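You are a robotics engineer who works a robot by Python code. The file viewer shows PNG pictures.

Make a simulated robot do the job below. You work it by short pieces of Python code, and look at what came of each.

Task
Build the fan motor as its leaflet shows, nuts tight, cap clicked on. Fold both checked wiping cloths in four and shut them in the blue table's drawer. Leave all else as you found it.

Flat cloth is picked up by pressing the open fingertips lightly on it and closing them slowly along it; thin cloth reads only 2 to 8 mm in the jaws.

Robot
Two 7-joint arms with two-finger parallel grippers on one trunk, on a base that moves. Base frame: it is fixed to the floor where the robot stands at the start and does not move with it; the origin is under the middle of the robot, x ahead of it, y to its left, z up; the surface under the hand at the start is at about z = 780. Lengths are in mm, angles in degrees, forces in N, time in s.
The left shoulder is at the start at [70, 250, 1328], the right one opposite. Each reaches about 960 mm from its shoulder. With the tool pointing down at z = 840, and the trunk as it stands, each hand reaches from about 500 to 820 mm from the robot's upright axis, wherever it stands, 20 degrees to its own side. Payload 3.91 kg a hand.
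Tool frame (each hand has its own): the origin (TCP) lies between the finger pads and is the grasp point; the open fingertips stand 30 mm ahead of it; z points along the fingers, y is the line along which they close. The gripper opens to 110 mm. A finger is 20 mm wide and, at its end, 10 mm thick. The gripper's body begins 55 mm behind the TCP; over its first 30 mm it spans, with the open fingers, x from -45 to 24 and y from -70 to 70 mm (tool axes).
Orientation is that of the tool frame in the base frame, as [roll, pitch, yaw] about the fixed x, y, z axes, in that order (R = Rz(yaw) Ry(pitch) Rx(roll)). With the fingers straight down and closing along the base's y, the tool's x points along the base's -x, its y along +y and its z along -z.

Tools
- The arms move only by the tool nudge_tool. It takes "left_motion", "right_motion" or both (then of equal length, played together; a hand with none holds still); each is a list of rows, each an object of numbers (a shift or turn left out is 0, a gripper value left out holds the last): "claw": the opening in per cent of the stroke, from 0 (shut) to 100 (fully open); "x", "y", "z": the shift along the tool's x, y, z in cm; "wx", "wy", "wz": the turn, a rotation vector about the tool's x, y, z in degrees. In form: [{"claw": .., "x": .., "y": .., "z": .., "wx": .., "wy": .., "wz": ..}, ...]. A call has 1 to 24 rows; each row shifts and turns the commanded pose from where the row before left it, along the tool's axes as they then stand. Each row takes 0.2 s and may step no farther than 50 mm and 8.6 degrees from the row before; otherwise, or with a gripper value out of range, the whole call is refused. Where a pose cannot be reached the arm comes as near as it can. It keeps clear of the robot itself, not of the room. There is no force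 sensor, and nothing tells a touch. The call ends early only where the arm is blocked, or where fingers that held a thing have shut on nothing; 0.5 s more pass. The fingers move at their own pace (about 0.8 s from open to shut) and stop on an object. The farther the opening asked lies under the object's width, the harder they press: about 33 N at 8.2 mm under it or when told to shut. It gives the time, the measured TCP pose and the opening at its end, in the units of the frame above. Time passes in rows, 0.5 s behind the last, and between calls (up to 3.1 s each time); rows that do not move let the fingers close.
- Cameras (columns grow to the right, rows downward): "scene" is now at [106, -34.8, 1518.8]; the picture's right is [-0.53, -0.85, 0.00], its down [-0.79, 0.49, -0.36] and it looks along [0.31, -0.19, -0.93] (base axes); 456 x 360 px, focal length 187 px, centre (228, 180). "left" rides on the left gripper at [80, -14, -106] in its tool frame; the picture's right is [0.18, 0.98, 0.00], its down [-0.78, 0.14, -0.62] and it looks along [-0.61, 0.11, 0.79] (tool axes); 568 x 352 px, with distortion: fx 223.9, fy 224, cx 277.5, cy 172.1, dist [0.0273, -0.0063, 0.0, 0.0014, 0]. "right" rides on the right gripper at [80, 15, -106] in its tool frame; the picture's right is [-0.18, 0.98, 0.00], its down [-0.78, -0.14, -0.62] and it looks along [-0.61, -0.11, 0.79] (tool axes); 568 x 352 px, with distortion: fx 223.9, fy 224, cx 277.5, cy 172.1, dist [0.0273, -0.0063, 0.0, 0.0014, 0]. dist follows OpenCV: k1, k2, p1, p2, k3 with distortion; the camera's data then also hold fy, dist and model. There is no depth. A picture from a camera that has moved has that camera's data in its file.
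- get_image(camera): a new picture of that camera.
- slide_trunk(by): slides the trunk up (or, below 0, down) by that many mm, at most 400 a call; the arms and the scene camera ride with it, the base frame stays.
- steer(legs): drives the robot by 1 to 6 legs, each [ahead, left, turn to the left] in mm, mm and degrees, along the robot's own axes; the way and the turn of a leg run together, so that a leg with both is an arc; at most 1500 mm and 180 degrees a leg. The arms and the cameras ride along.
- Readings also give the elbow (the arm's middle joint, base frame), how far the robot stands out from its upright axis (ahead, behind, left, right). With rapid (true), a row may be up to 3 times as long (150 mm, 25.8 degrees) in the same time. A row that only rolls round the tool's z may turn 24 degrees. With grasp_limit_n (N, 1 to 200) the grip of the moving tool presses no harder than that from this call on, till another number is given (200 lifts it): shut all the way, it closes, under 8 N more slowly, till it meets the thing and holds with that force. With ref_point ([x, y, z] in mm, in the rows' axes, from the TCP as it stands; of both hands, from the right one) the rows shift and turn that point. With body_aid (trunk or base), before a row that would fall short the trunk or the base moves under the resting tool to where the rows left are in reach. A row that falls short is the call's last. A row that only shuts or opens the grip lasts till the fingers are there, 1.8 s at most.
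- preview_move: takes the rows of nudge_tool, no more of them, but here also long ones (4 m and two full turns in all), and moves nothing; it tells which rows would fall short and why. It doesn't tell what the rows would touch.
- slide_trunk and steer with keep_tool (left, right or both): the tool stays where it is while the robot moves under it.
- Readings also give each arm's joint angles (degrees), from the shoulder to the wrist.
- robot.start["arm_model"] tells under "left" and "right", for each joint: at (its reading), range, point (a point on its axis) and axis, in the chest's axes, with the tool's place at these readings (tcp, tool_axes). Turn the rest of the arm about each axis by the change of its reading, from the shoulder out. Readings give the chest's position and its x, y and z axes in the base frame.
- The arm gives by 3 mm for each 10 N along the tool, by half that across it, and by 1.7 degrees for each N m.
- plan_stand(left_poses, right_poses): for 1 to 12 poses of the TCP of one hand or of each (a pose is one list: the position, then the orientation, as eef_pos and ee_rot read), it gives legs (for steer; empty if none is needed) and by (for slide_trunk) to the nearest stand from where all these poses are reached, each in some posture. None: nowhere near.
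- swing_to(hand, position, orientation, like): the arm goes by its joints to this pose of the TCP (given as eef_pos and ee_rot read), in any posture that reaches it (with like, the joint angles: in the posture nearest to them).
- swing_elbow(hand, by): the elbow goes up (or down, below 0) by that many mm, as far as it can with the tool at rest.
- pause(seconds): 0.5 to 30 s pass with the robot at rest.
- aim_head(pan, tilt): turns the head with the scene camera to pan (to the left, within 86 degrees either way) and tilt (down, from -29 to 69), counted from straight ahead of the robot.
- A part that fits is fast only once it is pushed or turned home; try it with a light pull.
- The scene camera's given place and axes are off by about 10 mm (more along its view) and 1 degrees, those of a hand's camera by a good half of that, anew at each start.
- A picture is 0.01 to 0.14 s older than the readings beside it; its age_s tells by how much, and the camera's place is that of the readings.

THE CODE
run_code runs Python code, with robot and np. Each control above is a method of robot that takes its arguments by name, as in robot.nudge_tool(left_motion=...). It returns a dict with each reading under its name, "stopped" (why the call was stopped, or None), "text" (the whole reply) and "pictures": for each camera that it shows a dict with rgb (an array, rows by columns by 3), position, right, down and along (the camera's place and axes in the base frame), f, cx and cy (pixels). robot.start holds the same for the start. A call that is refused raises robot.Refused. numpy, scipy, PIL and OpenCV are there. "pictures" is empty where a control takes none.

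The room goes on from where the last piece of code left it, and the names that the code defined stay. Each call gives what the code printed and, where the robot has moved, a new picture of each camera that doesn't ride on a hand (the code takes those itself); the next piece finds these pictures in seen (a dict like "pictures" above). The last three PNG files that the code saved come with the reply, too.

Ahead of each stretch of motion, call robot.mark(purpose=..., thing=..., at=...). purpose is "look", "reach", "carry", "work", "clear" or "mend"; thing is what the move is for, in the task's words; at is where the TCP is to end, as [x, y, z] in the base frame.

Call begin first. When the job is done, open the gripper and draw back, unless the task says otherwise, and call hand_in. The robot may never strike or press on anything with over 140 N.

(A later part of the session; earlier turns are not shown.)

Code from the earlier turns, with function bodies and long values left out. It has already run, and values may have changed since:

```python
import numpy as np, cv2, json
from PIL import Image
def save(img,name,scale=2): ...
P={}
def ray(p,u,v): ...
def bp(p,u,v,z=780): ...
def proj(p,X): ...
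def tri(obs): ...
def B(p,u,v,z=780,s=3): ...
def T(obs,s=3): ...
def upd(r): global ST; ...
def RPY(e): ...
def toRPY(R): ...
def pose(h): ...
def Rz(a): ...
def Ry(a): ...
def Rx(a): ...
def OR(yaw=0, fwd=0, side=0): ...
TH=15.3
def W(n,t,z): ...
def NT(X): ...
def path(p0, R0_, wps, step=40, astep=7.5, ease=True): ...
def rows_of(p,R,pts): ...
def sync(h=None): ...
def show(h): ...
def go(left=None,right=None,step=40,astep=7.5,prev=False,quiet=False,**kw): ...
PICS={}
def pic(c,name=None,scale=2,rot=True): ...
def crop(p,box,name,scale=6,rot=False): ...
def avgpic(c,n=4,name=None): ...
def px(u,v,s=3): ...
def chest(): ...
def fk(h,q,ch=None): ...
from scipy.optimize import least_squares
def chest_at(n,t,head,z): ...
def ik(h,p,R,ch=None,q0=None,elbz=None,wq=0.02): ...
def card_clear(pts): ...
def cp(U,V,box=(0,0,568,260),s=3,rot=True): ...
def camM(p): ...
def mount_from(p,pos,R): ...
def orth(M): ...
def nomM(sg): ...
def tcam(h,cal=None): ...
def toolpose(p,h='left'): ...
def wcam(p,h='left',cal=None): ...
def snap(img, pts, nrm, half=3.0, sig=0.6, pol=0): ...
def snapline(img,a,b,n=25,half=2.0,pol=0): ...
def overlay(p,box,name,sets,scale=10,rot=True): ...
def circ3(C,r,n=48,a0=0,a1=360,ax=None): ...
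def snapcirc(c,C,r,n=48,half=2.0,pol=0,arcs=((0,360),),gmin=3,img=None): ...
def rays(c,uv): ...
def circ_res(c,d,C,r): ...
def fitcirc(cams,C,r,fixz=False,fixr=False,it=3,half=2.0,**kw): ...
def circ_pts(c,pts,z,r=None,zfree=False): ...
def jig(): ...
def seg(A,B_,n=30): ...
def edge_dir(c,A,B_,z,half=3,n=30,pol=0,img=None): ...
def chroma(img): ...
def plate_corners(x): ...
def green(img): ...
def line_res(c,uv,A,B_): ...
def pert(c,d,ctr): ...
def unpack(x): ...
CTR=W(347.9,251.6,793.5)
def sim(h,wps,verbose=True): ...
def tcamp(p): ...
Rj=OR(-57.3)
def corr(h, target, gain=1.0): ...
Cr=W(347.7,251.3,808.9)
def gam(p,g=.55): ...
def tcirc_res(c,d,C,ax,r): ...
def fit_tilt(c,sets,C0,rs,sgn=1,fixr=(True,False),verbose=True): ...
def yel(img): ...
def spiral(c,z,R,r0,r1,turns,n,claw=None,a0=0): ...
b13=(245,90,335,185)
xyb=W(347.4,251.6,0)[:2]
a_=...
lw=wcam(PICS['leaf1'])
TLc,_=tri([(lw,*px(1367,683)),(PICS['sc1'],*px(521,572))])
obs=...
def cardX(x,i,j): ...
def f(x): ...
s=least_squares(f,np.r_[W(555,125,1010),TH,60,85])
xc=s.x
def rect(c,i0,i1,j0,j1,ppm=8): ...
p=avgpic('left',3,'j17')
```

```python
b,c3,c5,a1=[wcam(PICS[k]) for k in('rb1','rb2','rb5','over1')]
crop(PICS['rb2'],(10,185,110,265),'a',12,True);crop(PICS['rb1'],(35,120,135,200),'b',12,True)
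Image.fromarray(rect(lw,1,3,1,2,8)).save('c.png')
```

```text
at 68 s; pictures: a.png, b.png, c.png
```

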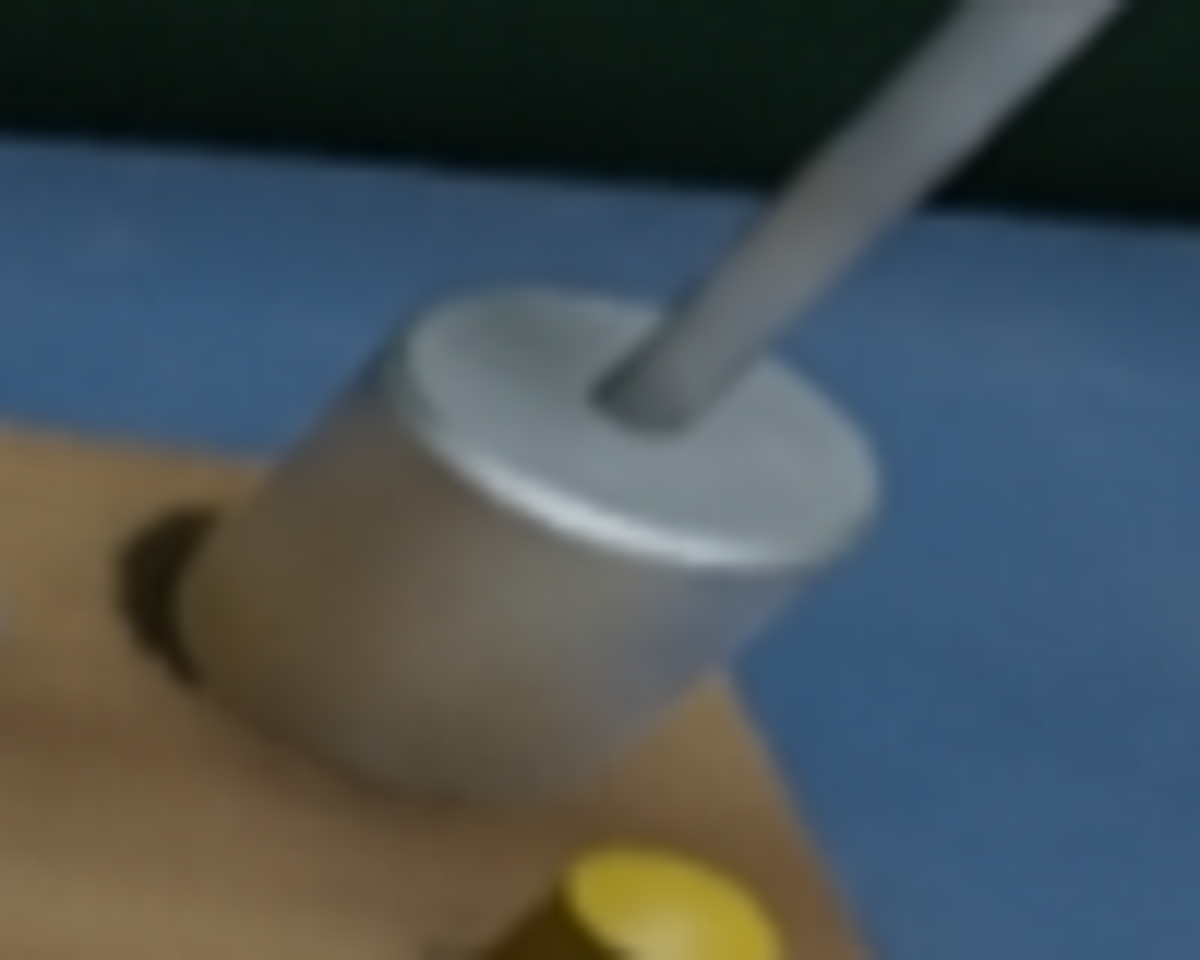

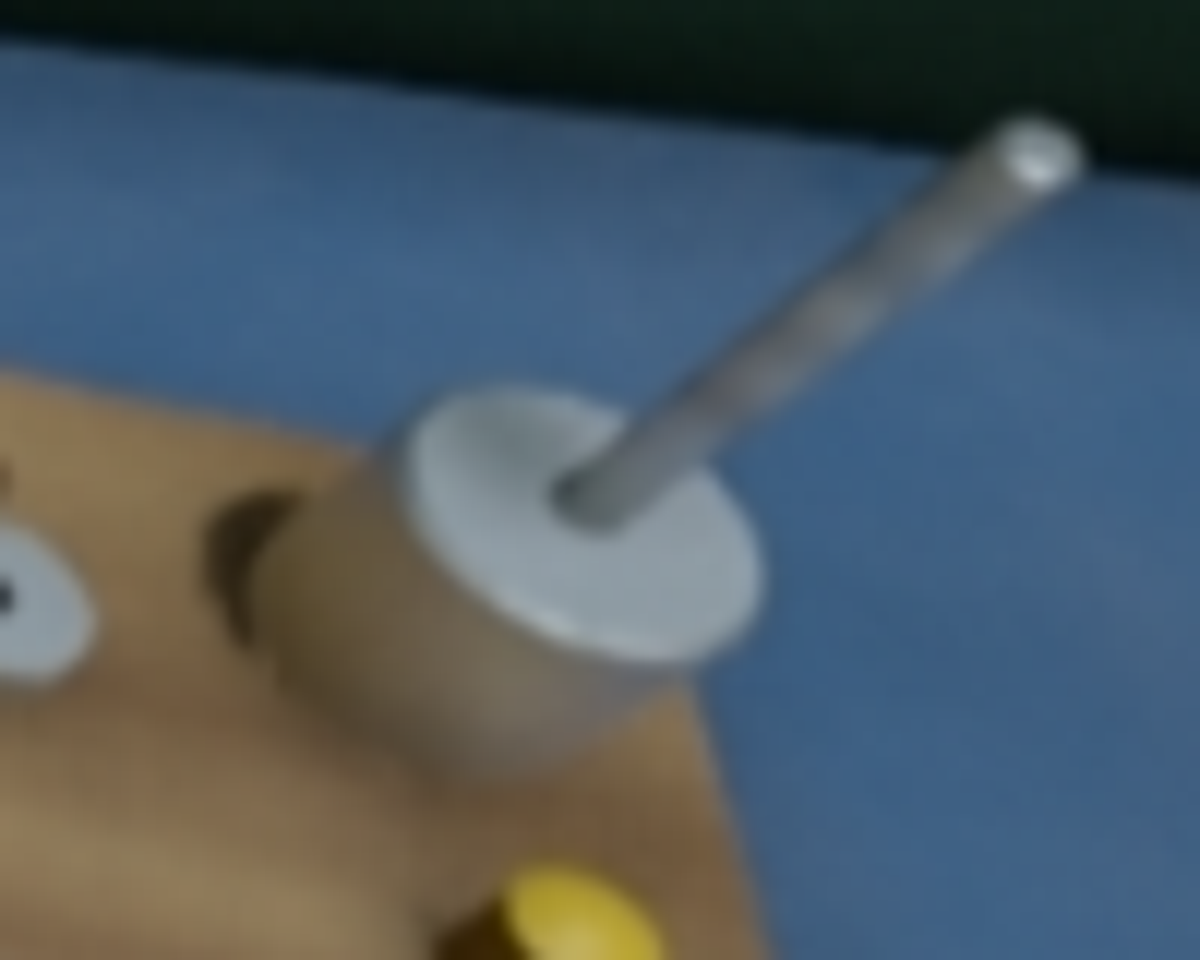

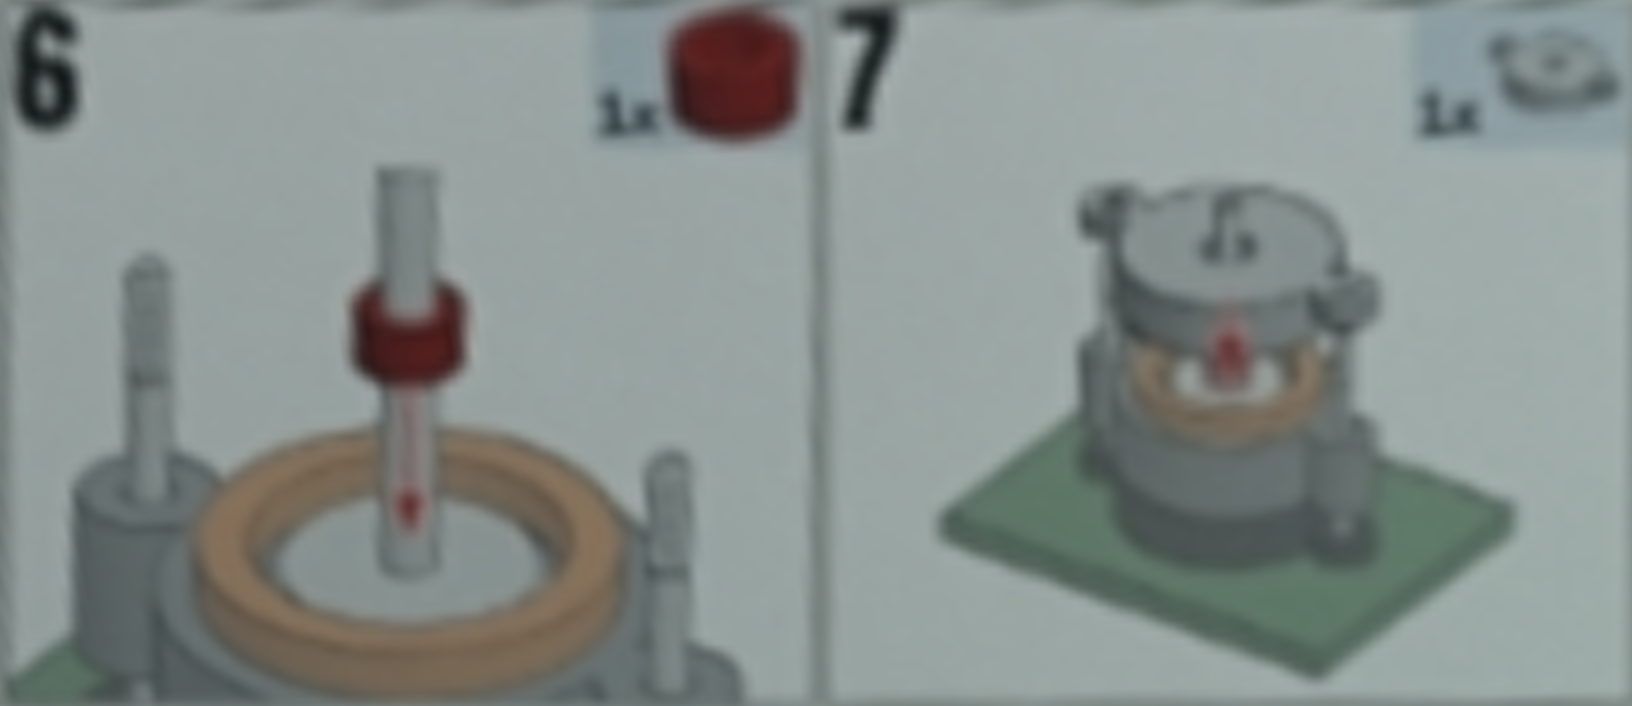

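```python
b2_=(10,185,110,265);b1_=(35,120,135,200)
X,res=tri([(c3,*cp(650,402,b2_,12)),(b,*cp(592,500,b1_,12))]);print(NT(X),res)
C,r,e,E=fitcirc([a1,b,c3],X,19.5,half=2.5);print(NT(C),r,e);Crot=C
d=ray(b,*cp(1040,155,b1_,12));c=b['position'];s_=((C-c)[:2]@d[:2])/(d[:2]@d[:2]);print('tip',NT(c+s_*d))
overlay(PICS['rb2'],b2_,'a',[proj(c3,circ3(C,r))]+[proj(c3,circ3(C-[0,0,h],r+.5)) for h in(30,36)],12)
overlay(PICS['rb1'],b1_,'b',[proj(b,circ3(C,r))]+[proj(b,circ3(C-[0,0,h],r+.5)) for h in(30,36)],12)
```

```text
[747.4 -30.2 828.8] [array([0.7, 0.1]), array([-0.5, -0.2])]
[745.4 -28.2 829.4] 18.93316544459588 0.424231854042032
tip [745.1 -28.5 896.6]
at 68 s; pictures: a.png, b.png
```

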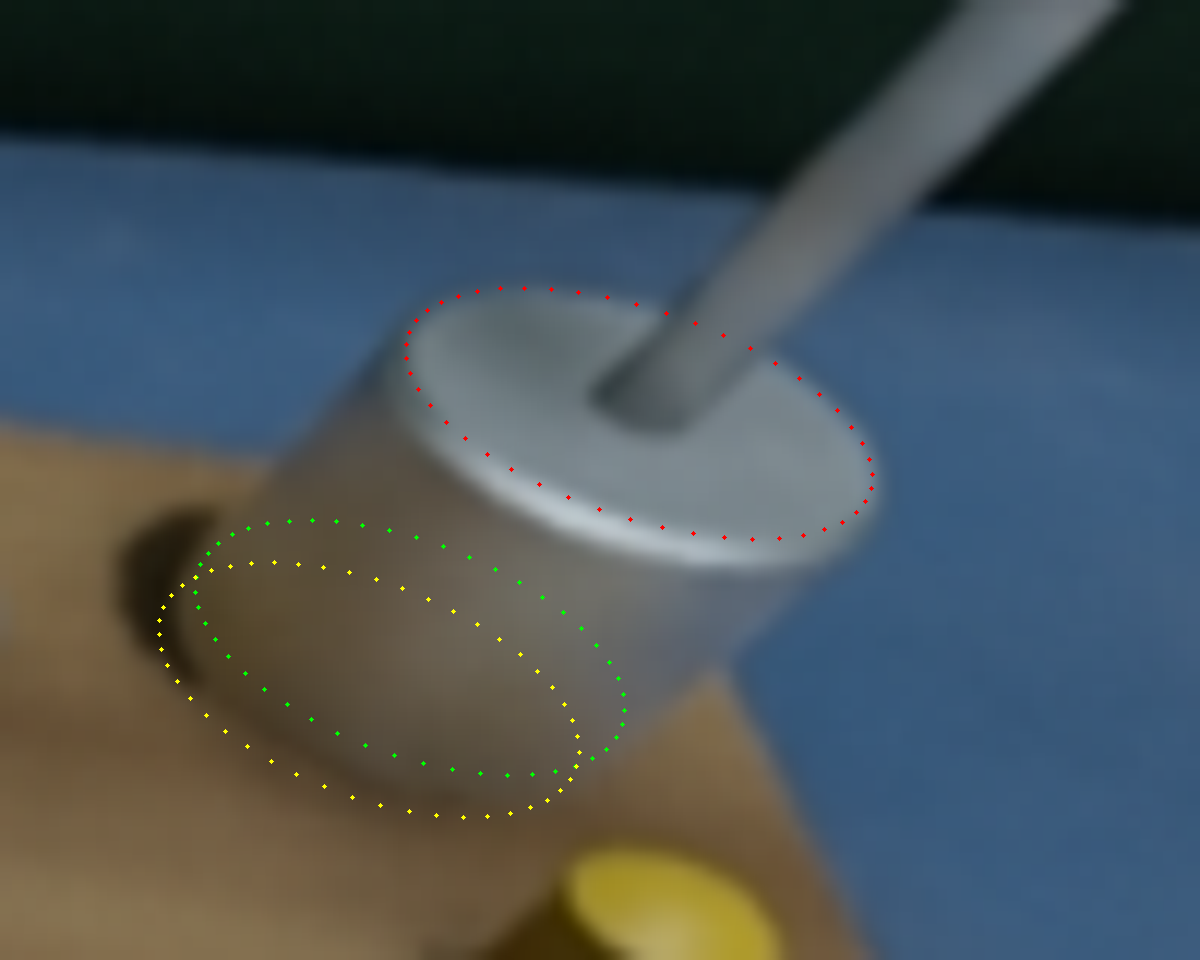

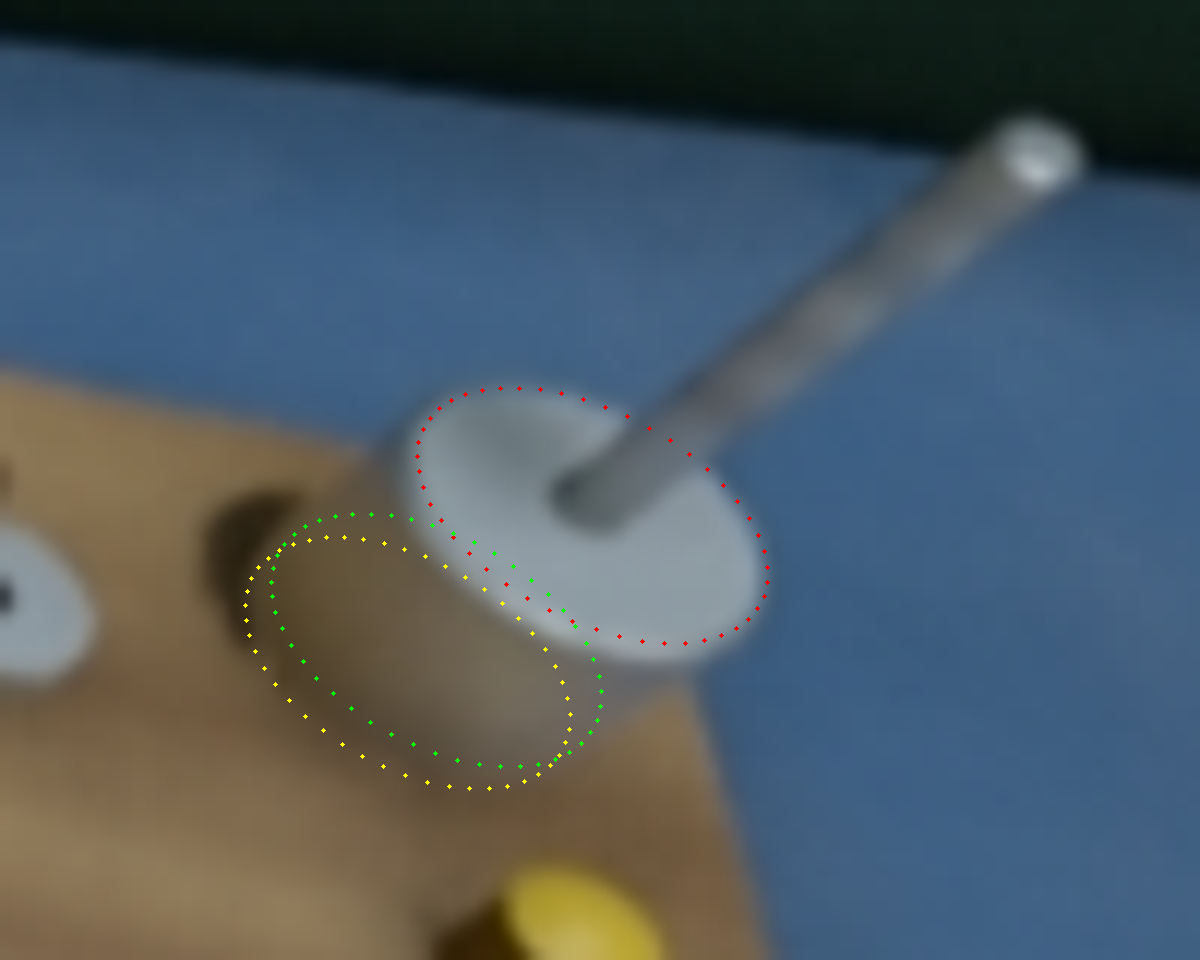

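```python
robot.mark(purpose='mend',thing='first brass bush (twist it in)',at=list(np.r_[CTR[:2],832]))
sync('left')
go(left=[(np.r_[xyb,851],Rj,20,8),(np.r_[xyb,851],Rj,34),(np.r_[xyb,851],Rj,34)])
p=avgpic('left',3,'j18');c=wcam(p)
C,r,e,E=fitcirc([c],np.r_[xyb,811.5],4.05,fixz=True,half=3,gmin=2);print(NT(C),r)
C2,r,e,E=fitcirc([c],Cr,32.4,fixz=True,half=3,arcs=((-150,-100),(-75,-40),(0,40)),pol=1);print(NT(C2),r)
crop(gam(p),b13,'a',12,True)
```

```text
left pos [268.1 333.9 849.6] NT [346.7 251.3 849.6] rpy [-179.8, 0.0, 122.5] w 33.8 | meas-cmd [-0.6 -0.5 -1.4] [-0.1  0.2 -0.2] q [30.0, 76.2, -102.0, 121.3, 25.6, -46.7, 22.3] elb [212.9, 585.9, 1307.0]
[346.4 251.2 811.5] 4.155163703196211
[347.  251.2 808.9] 32.47426251342654
at 69 s; pictures: scene, a.png
```

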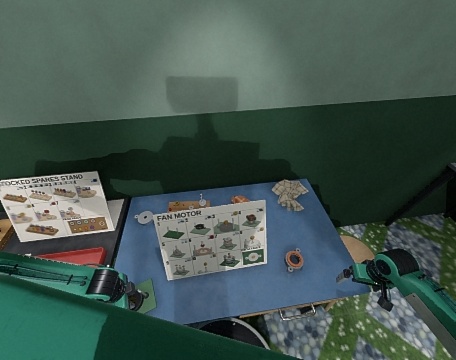

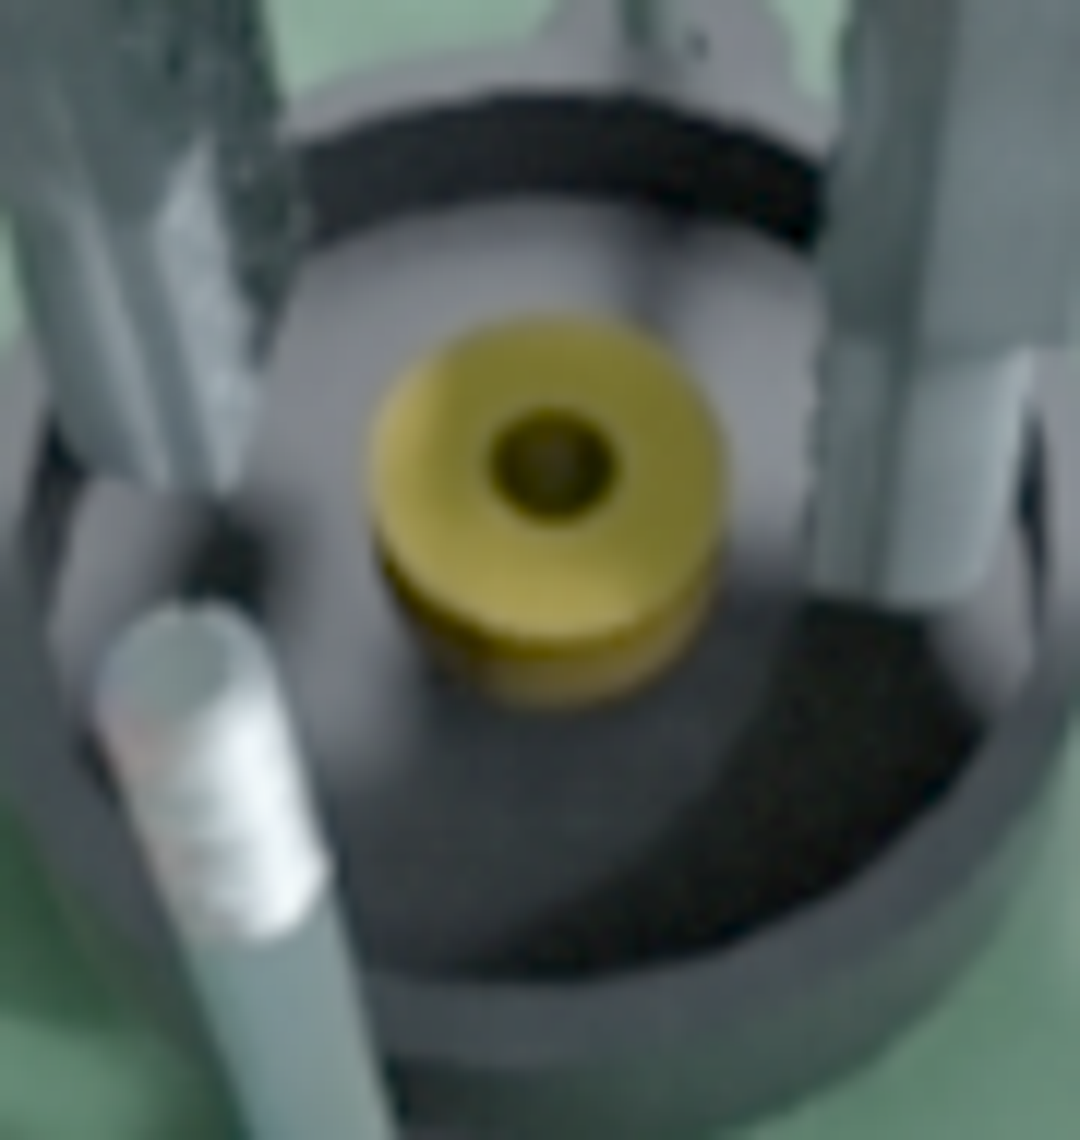

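```python
xyb=W(346.9,251.5,0)[:2]
go(left=[(np.r_[xyb,837],Rj,29,8),(np.r_[xyb,837],Rj,25),(np.r_[xyb,837],Rj,21),(np.r_[xyb,837],Rj,0)])
p=avgpic('left',3,'j19')
go(left=[(np.r_[xyb,833.5],OR(-57.3-40),0)],astep=6)
p=avgpic('left',3,'j20')
def bushstate(k):
    c=wcam(PICS[k]);pos,R=toolpose(PICS[k])
    C,r,e,E=fitcirc([c],np.r_[xyb,811.5],4.05,fixz=True,half=4,gmin=2);print(k,NT(pos),'px',proj(c,C).round(2),NT(C),round(r,3))
bushstate('j19');bushstate('j20')
def pair(k1,k2,box=(220,40,360,220),s=5,name='a'):
    Image.fromarray(np.hstack([np.array(Image.fromarray(gam(PICS[k])['rgb']).crop(box).resize(((box[2]-box[0])*s,(box[3]-box[1])*s),Image.BICUBIC).rotate(180)) for k in(k1,k2)])).save(name+'.png')
pair('j19','j20')
```

```text
left pos [267.9 333.9 835.9] NT [346.5 251.4 835.9] rpy [-179.9, -0.2, 122.9] w 22.0 | meas-cmd [-0.3 -0.2 -1.1] [0.1 0.2 0.2] q [29.1, 74.5, -101.9, 119.1, 24.9, -46.2, 23.3] elb [216.1, 582.0, 1296.9]
left pos [268.3 334.1 835.5] NT [347.  251.5 835.5] rpy [-180.0, 0.1, 82.8] w 22.0 | meas-cmd [ 0.1 -0.   2. ] [-0.1  0.   0.1] q [34.0, 74.3, -107.6, 118.9, 24.3, -45.0, -14.9] elb [225.2, 581.0, 1299.7]
j19 [346.2 251.7 835.7] px [[289.03 155.92]] [346.3 251.1 811.5] 4.138
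j20 [346.9 251.8 835.1] px [[289.17 156.12]] [346.7 251.3 811.5] 4.142
at 73 s; pictures: scene, a.png
```

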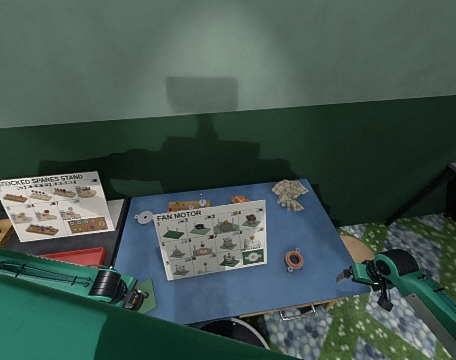

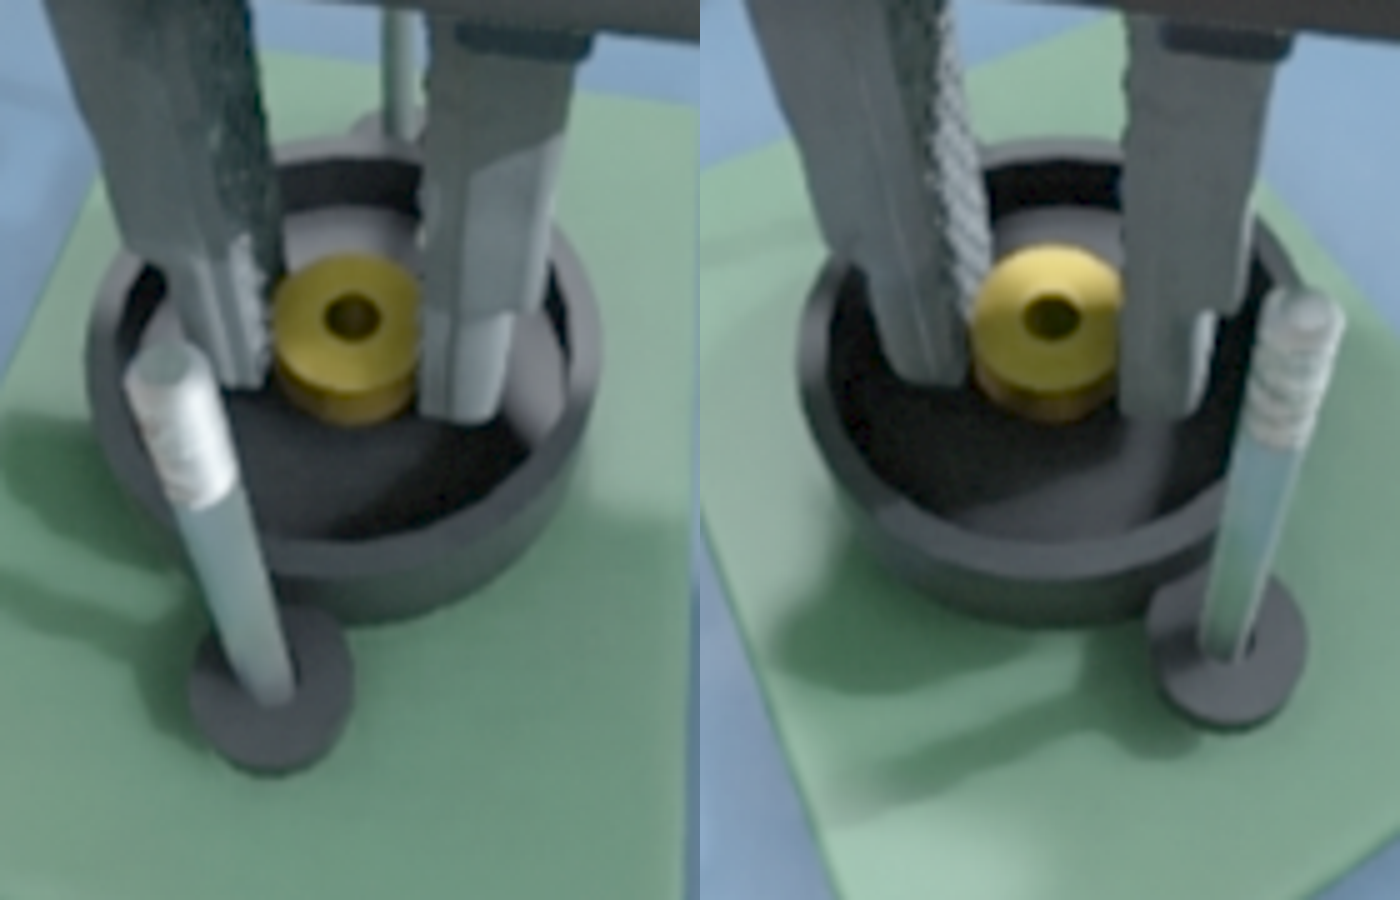

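```python
go(left=[(np.r_[xyb,833],OR(-57.3-100),0),(np.r_[xyb,832.5],OR(-57.3-160),0)],astep=8)
p=avgpic('left',3,'j21');bushstate('j21');pair('j20','j21')
```

```text
left pos [267.1 335.  832.3] NT [346.  252.6 832.3] rpy [179.9, 0.2, -37.2] w 20.5 | meas-cmd [-1.1  0.9 -0.2] [0.  0.2 0.1] q [47.6, 72.0, -124.0, 118.5, 22.1, -43.1, -128.4] elb [254.1, 574.0, 1305.8]
j21 [346.2 253.1 832.3] px [[289.29 157.49]] [346.4 253.  811.5] 4.053
at 76 s; pictures: scene, a.png
```

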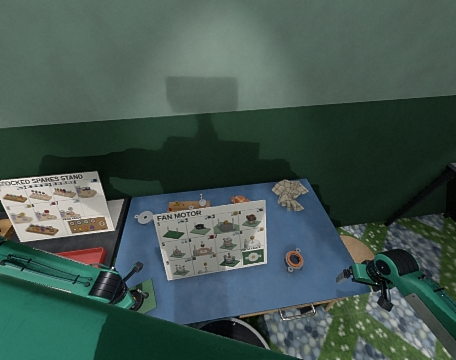

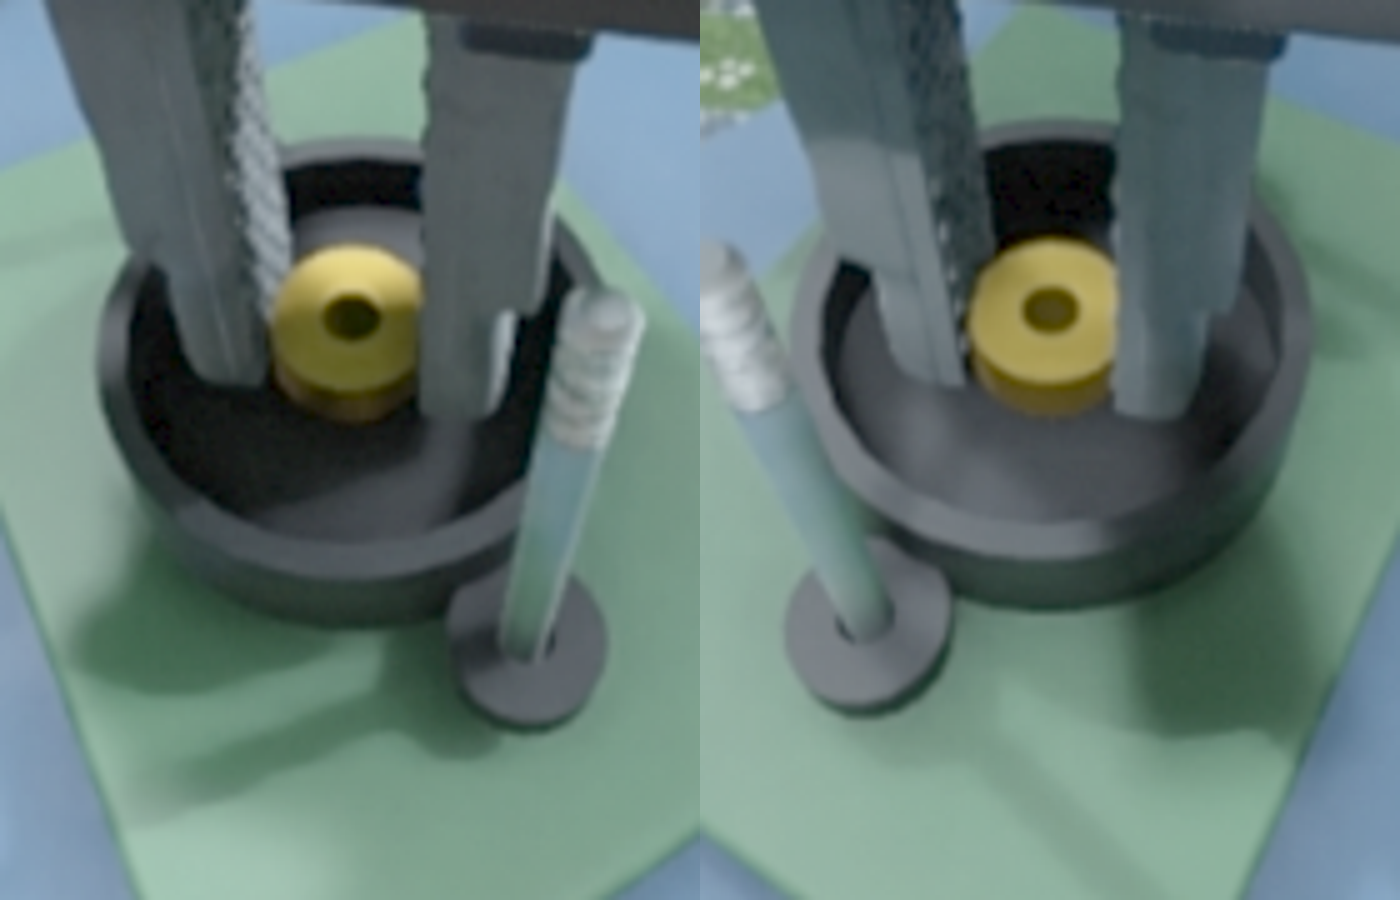

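```python
def rimfit(k,z=808.9):
    c=wcam(PICS[k]);pos,R=toolpose(PICS[k]);yaw=np.degrees(np.arctan2(R[1,0],R[0,0]))
    arcs=[(yaw+a,yaw+b) for a,b in((-25,25),(55,80),(-80,-55),(168,192))]
    C,r,e,E=fitcirc([c],np.r_[xyb,z],32.4,fixz=True,half=3,arcs=arcs,pol=1,n=120);return C,r,e,E
for k in('j18','j19','j20','j21'):
    C,r,e,E=rimfit(k);c=wcam(PICS[k]);pos,R=toolpose(PICS[k])
    Cb,rb,e2,E2=fitcirc([c],np.r_[xyb,811.5],4.05,fixz=True,half=4,gmin=2)
    print(k,NT(C),round(r,2),round(e,2),'bush-rim (world NT)',NT(Cb-C),'tool',(R.T@(Cb-C)).round(2),round(rb,2))
overlay(gam(PICS['j21']),(220,60,360,220),'a',[E[0],E2[0]],8)
```

```text
j18 [347.4 251.6 808.9] 32.78 0.23 bush-rim (world NT) [-1.  -0.4  2.6] tool [-0.08 -1.1  -2.6 ] 4.16
j19 [347.6 251.3 808.9] 32.85 0.3 bush-rim (world NT) [-1.3 -0.2  2.6] tool [ 0.21 -1.34 -2.6 ] 4.14
j20 [346.1 251.2 808.9] 32.76 0.29 bush-rim (world NT) [0.6 0.1 2.6] tool [ 0.27  0.49 -2.6 ] 4.14
j21 [346.  252.8 808.9] 31.94 0.4 bush-rim (world NT) [0.4 0.2 2.6] tool [ 0.11 -0.44 -2.6 ] 4.05
at 76 s; pictures: a.png
```

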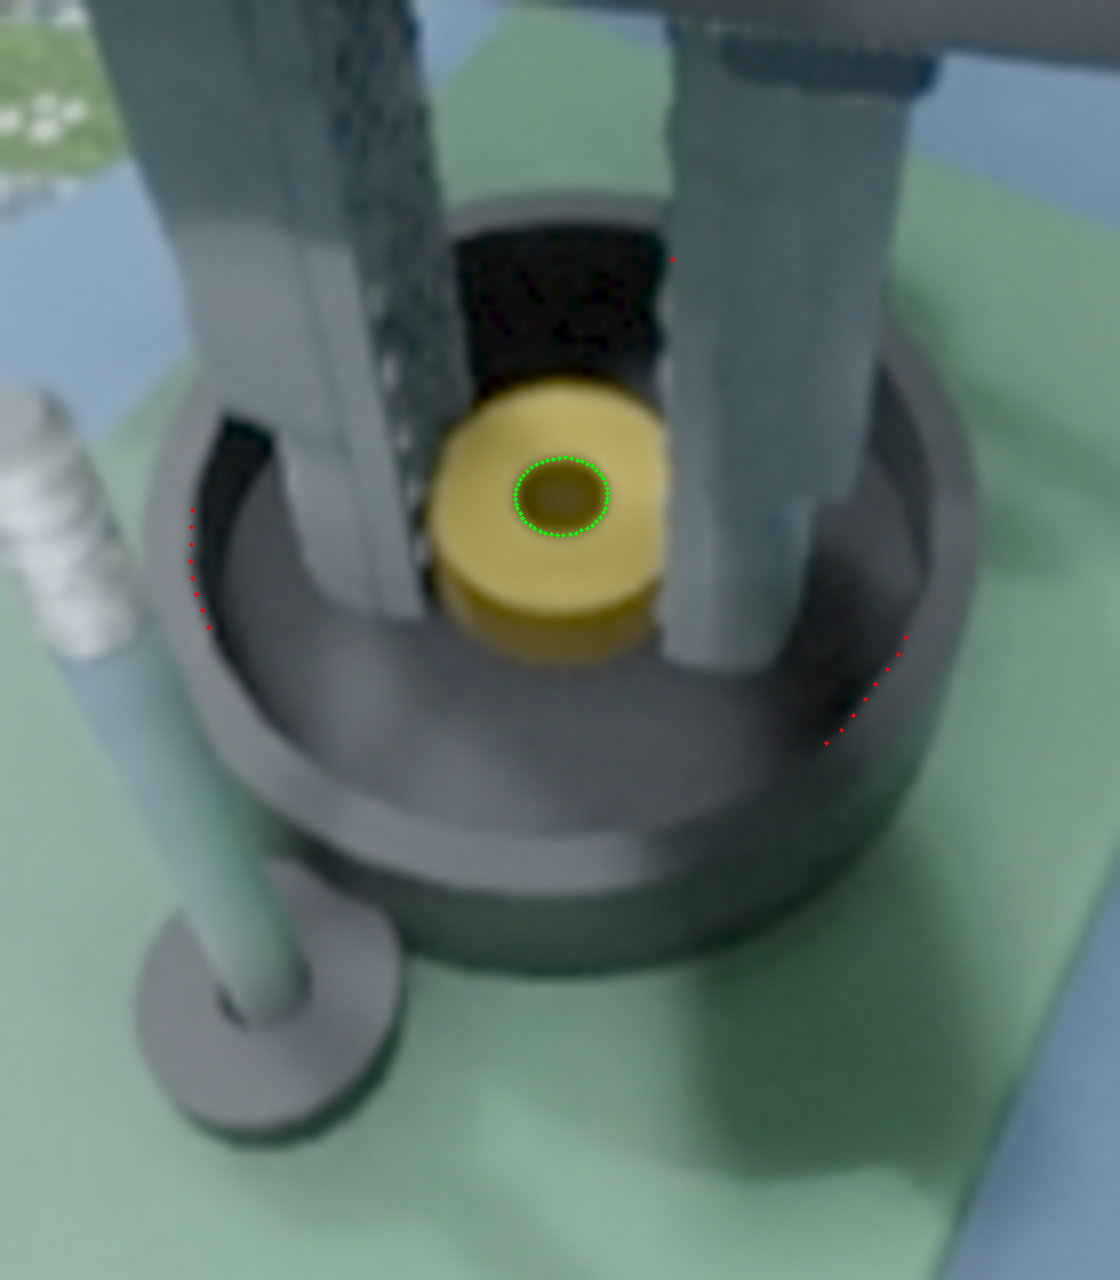

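```python
p0=wcam(P['left'])
Image.fromarray(gam(dict(rgb=rect(p0,2,3,2,3,13)),.6)['rgb']).save('a.png')
Image.fromarray(gam(dict(rgb=rect(p0,1,2,1,2,13)),.6)['rgb']).save('b.png')
im1=np.array(Image.fromarray(P['right']['rgb']).crop((400,130,540,270)).resize((840,840),Image.BICUBIC).rotate(180))
im2=np.array(Image.fromarray(P['left']['rgb']).crop((0,90,140,230)).resize((840,840),Image.BICUBIC).rotate(180))
Image.fromarray(np.hstack([im1,im2])).save('c.png')
```

```text
at 76 s; pictures: a.png, b.png, c.png
```

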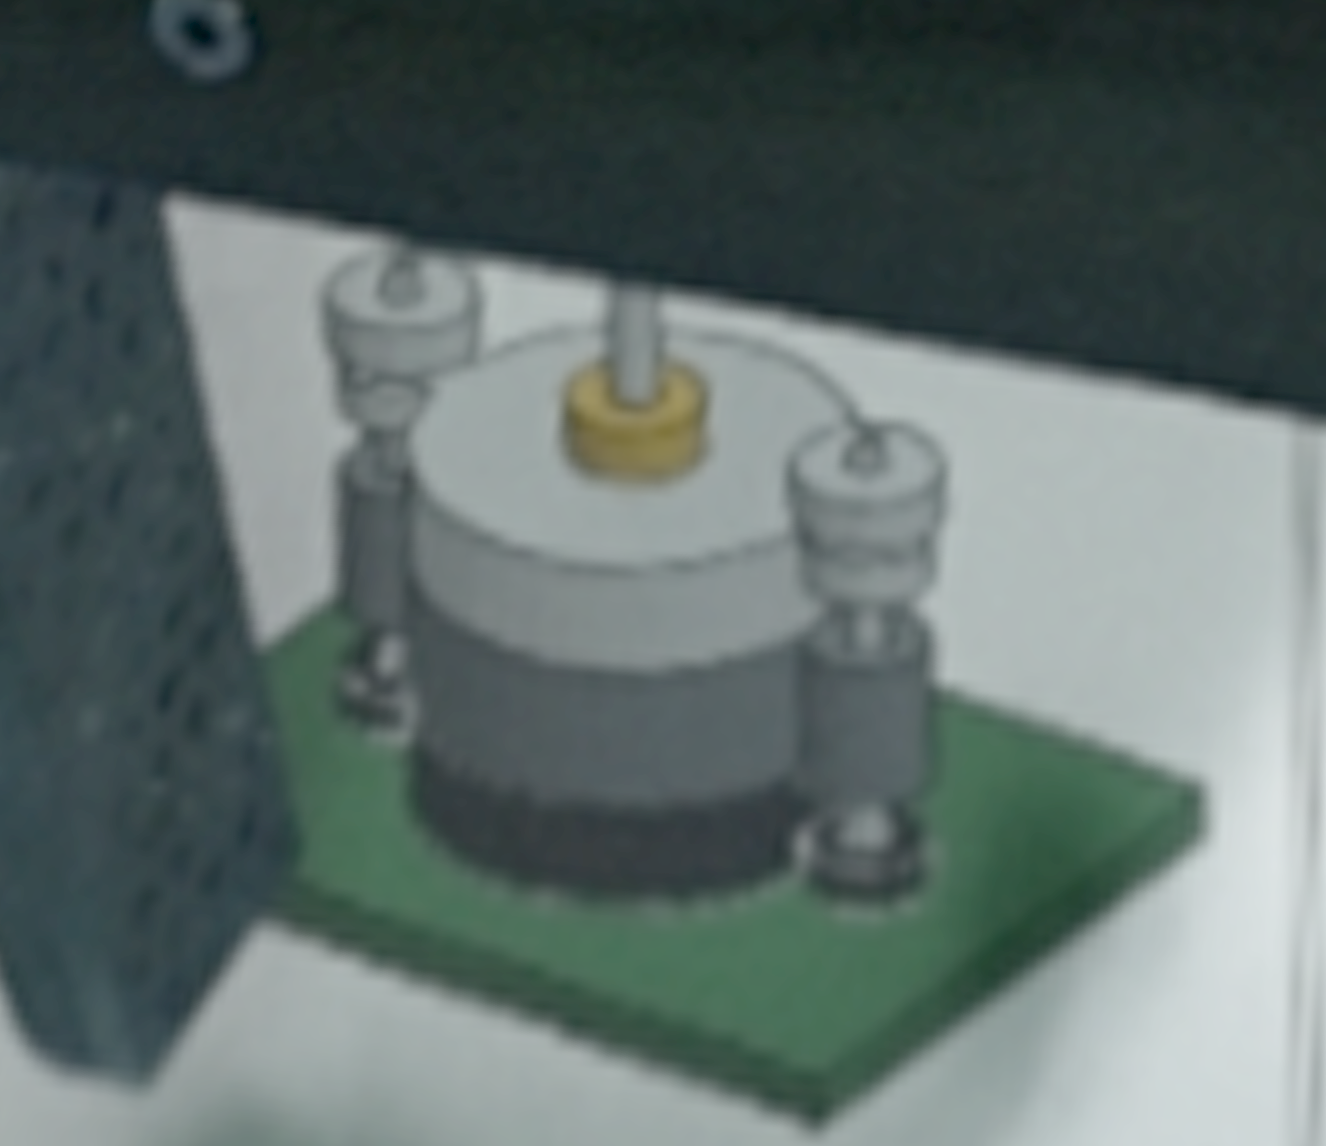

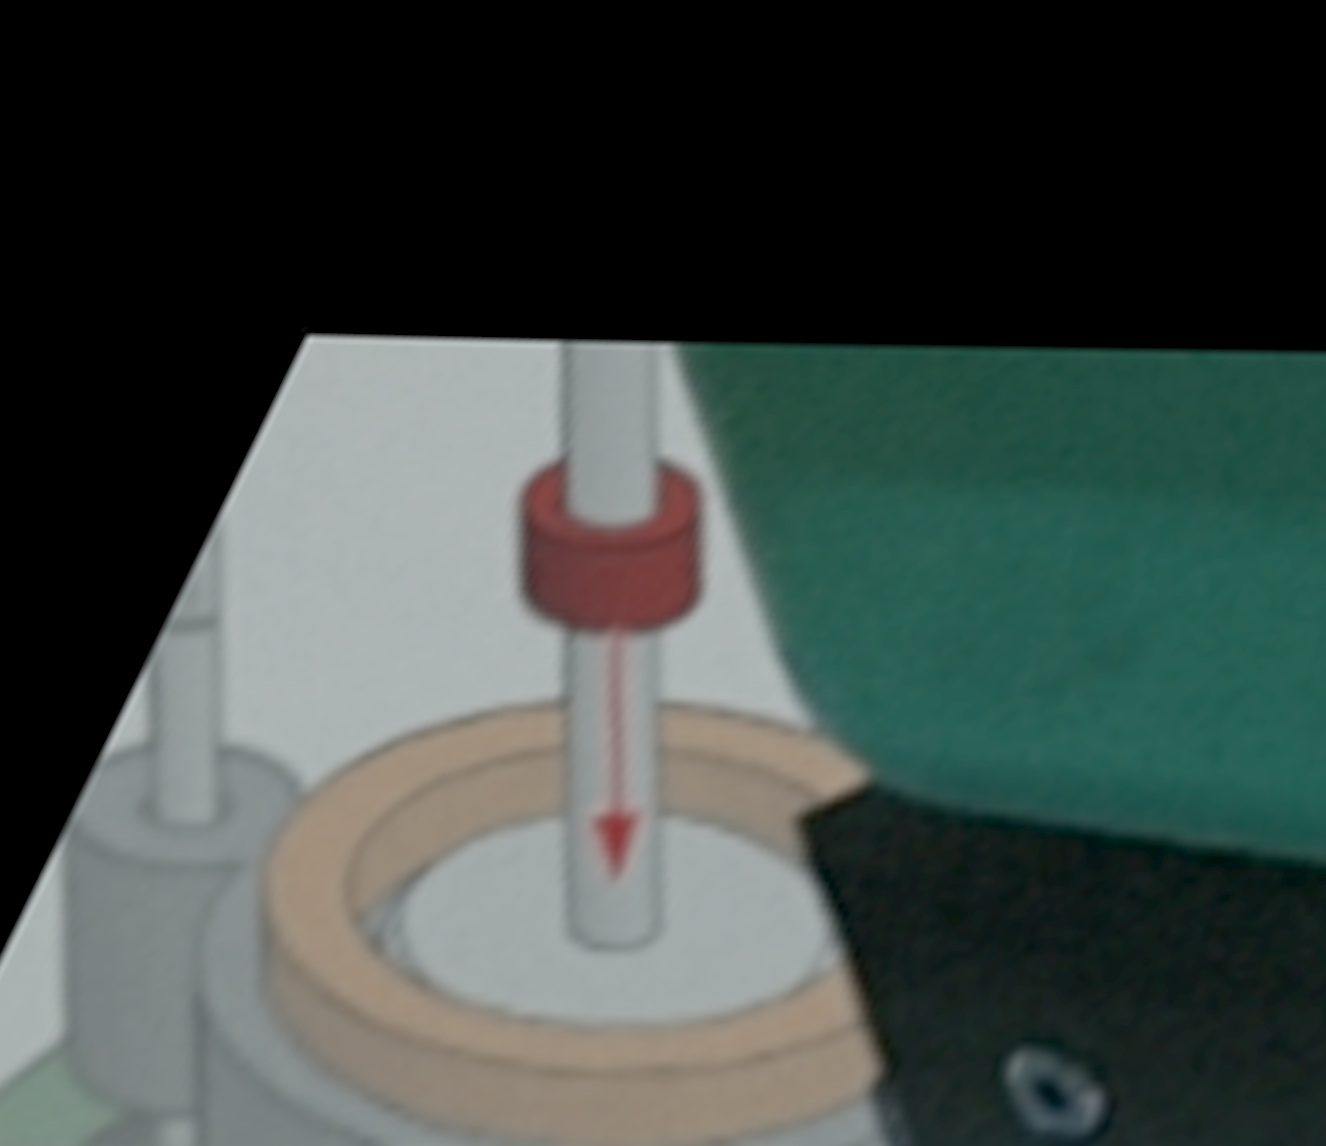

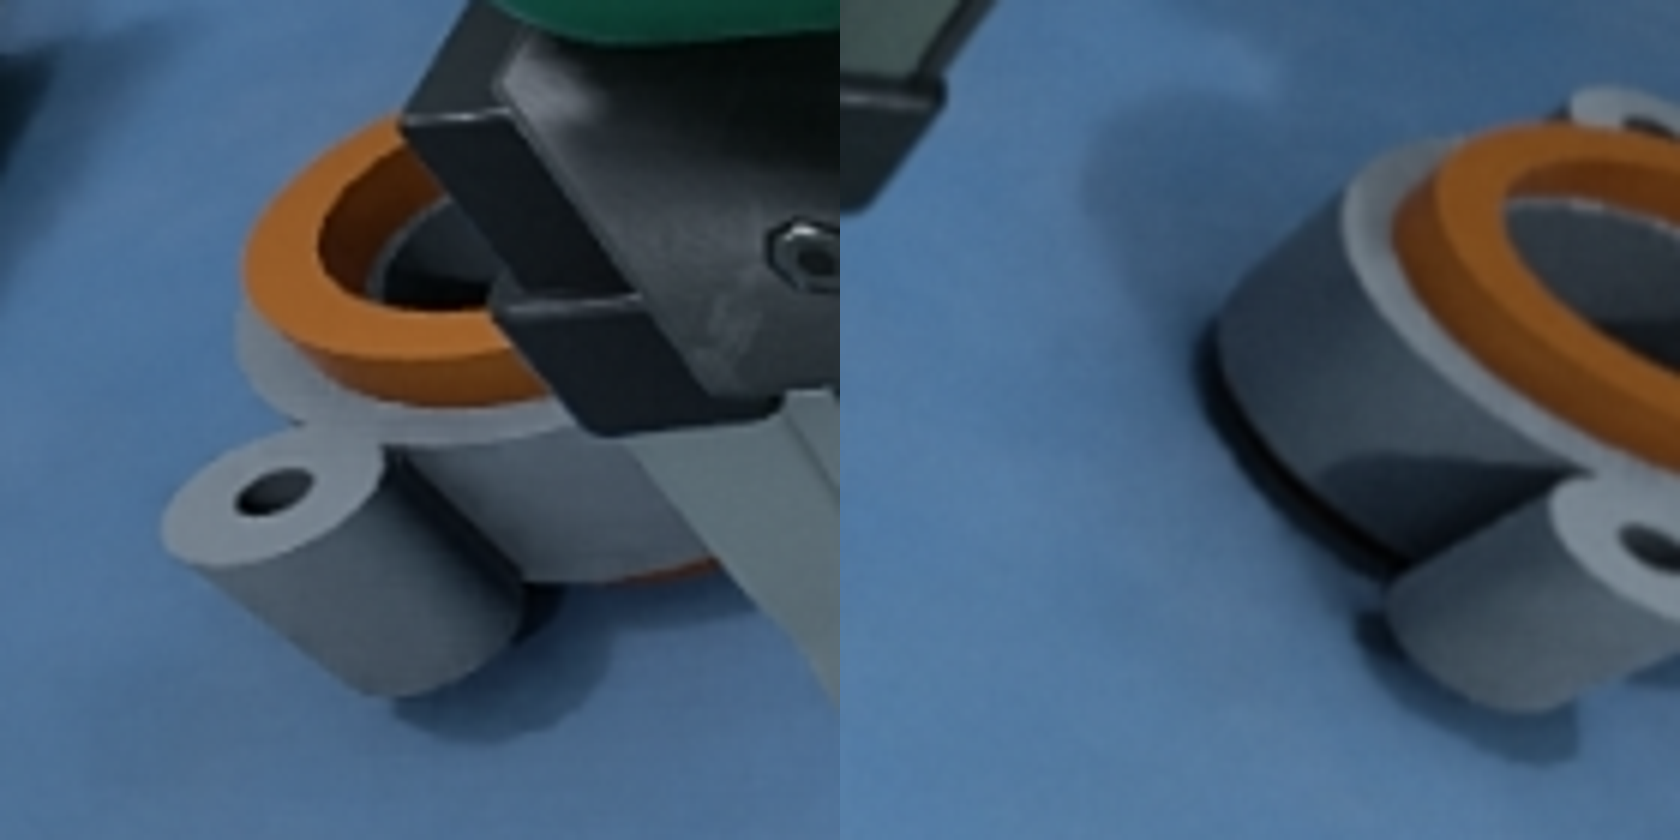

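```python
def rim_outer(k,show=None):
    c=wcam(PICS[k]);pos,R=toolpose(PICS[k]);yaw=np.degrees(np.arctan2(R[1,0],R[0,0]))
    C=np.r_[xyb,808.9]
    for it in range(3):
        E1=snapcirc(c,C,37.0,160,2.5 if it==0 else 1.5,arcs=[(yaw+a,yaw+b) for a,b in((168,190),(75,105),(-100,-75))],img=chroma(c['rgb']),gmin=4)
        E2=snapcirc(c,C,32.6,160,2.5 if it==0 else 1.5,arcs=[(yaw+a,yaw+b) for a,b in((168,190),(-15,25))],gmin=3)
        E3=snapcirc(c,C,37.0,160,2.5 if it==0 else 1.5,arcs=[(yaw+a,yaw+b) for a,b in((-12,25),)],gmin=3)
        f=lambda x:np.r_[circ_res(c,rays(c,E1),np.r_[x,808.9],37.0),circ_res(c,rays(c,E2),np.r_[x,808.9],32.6),circ_res(c,rays(c,E3),np.r_[x,808.9],37.0)]
        s=least_squares(f,C[:2],loss='soft_l1',f_scale=.2);C=np.r_[s.x,808.9]
    Cb,rb,e2,Eb=fitcirc([c],np.r_[xyb,811],4.05,fixz=True,half=4,gmin=2)
    d=Cb-c['position'];u=R[:,0];s_=((C-c['position'])@u)/(d@u);X=c['position']+s_*d
    print(k,'rim',NT(C),round(np.std(s.fun),2),'bush top if on axis z=%.2f'%X[2],'side offset %.2f'%((X-C)@R[:,1]))
    if show: overlay(gam(PICS[k]),(220,60,360,220),show,[E1,E2,E3,Eb[0],proj(c,circ3(C,37,72))],8)
for k in('j10','j13','j15','j18','j19','j20'): rim_outer(k)
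rim_outer('j21','a')
```

```text
j10 rim [347.6 251.5 808.9] 0.55 bush top if on axis z=811.06 side offset -0.01
j13 rim [348.1 251.8 808.9] 0.6 bush top if on axis z=811.56 side offset -0.65
j15 rim [347.6 251.7 808.9] 0.63 bush top if on axis z=811.70 side offset -0.10
j18 rim [347.5 251.7 808.9] 0.48 bush top if on axis z=811.85 side offset -1.28
j19 rim [347.5 251.4 808.9] 0.59 bush top if on axis z=811.40 side offset -1.19
j20 rim [345.5 251.6 808.9] 0.38 bush top if on axis z=811.24 side offset 1.29
j21 rim [347.3 250.6 808.9] 0.67 bush top if on axis z=815.22 side offset -1.40
at 76 s; pictures: a.png
```

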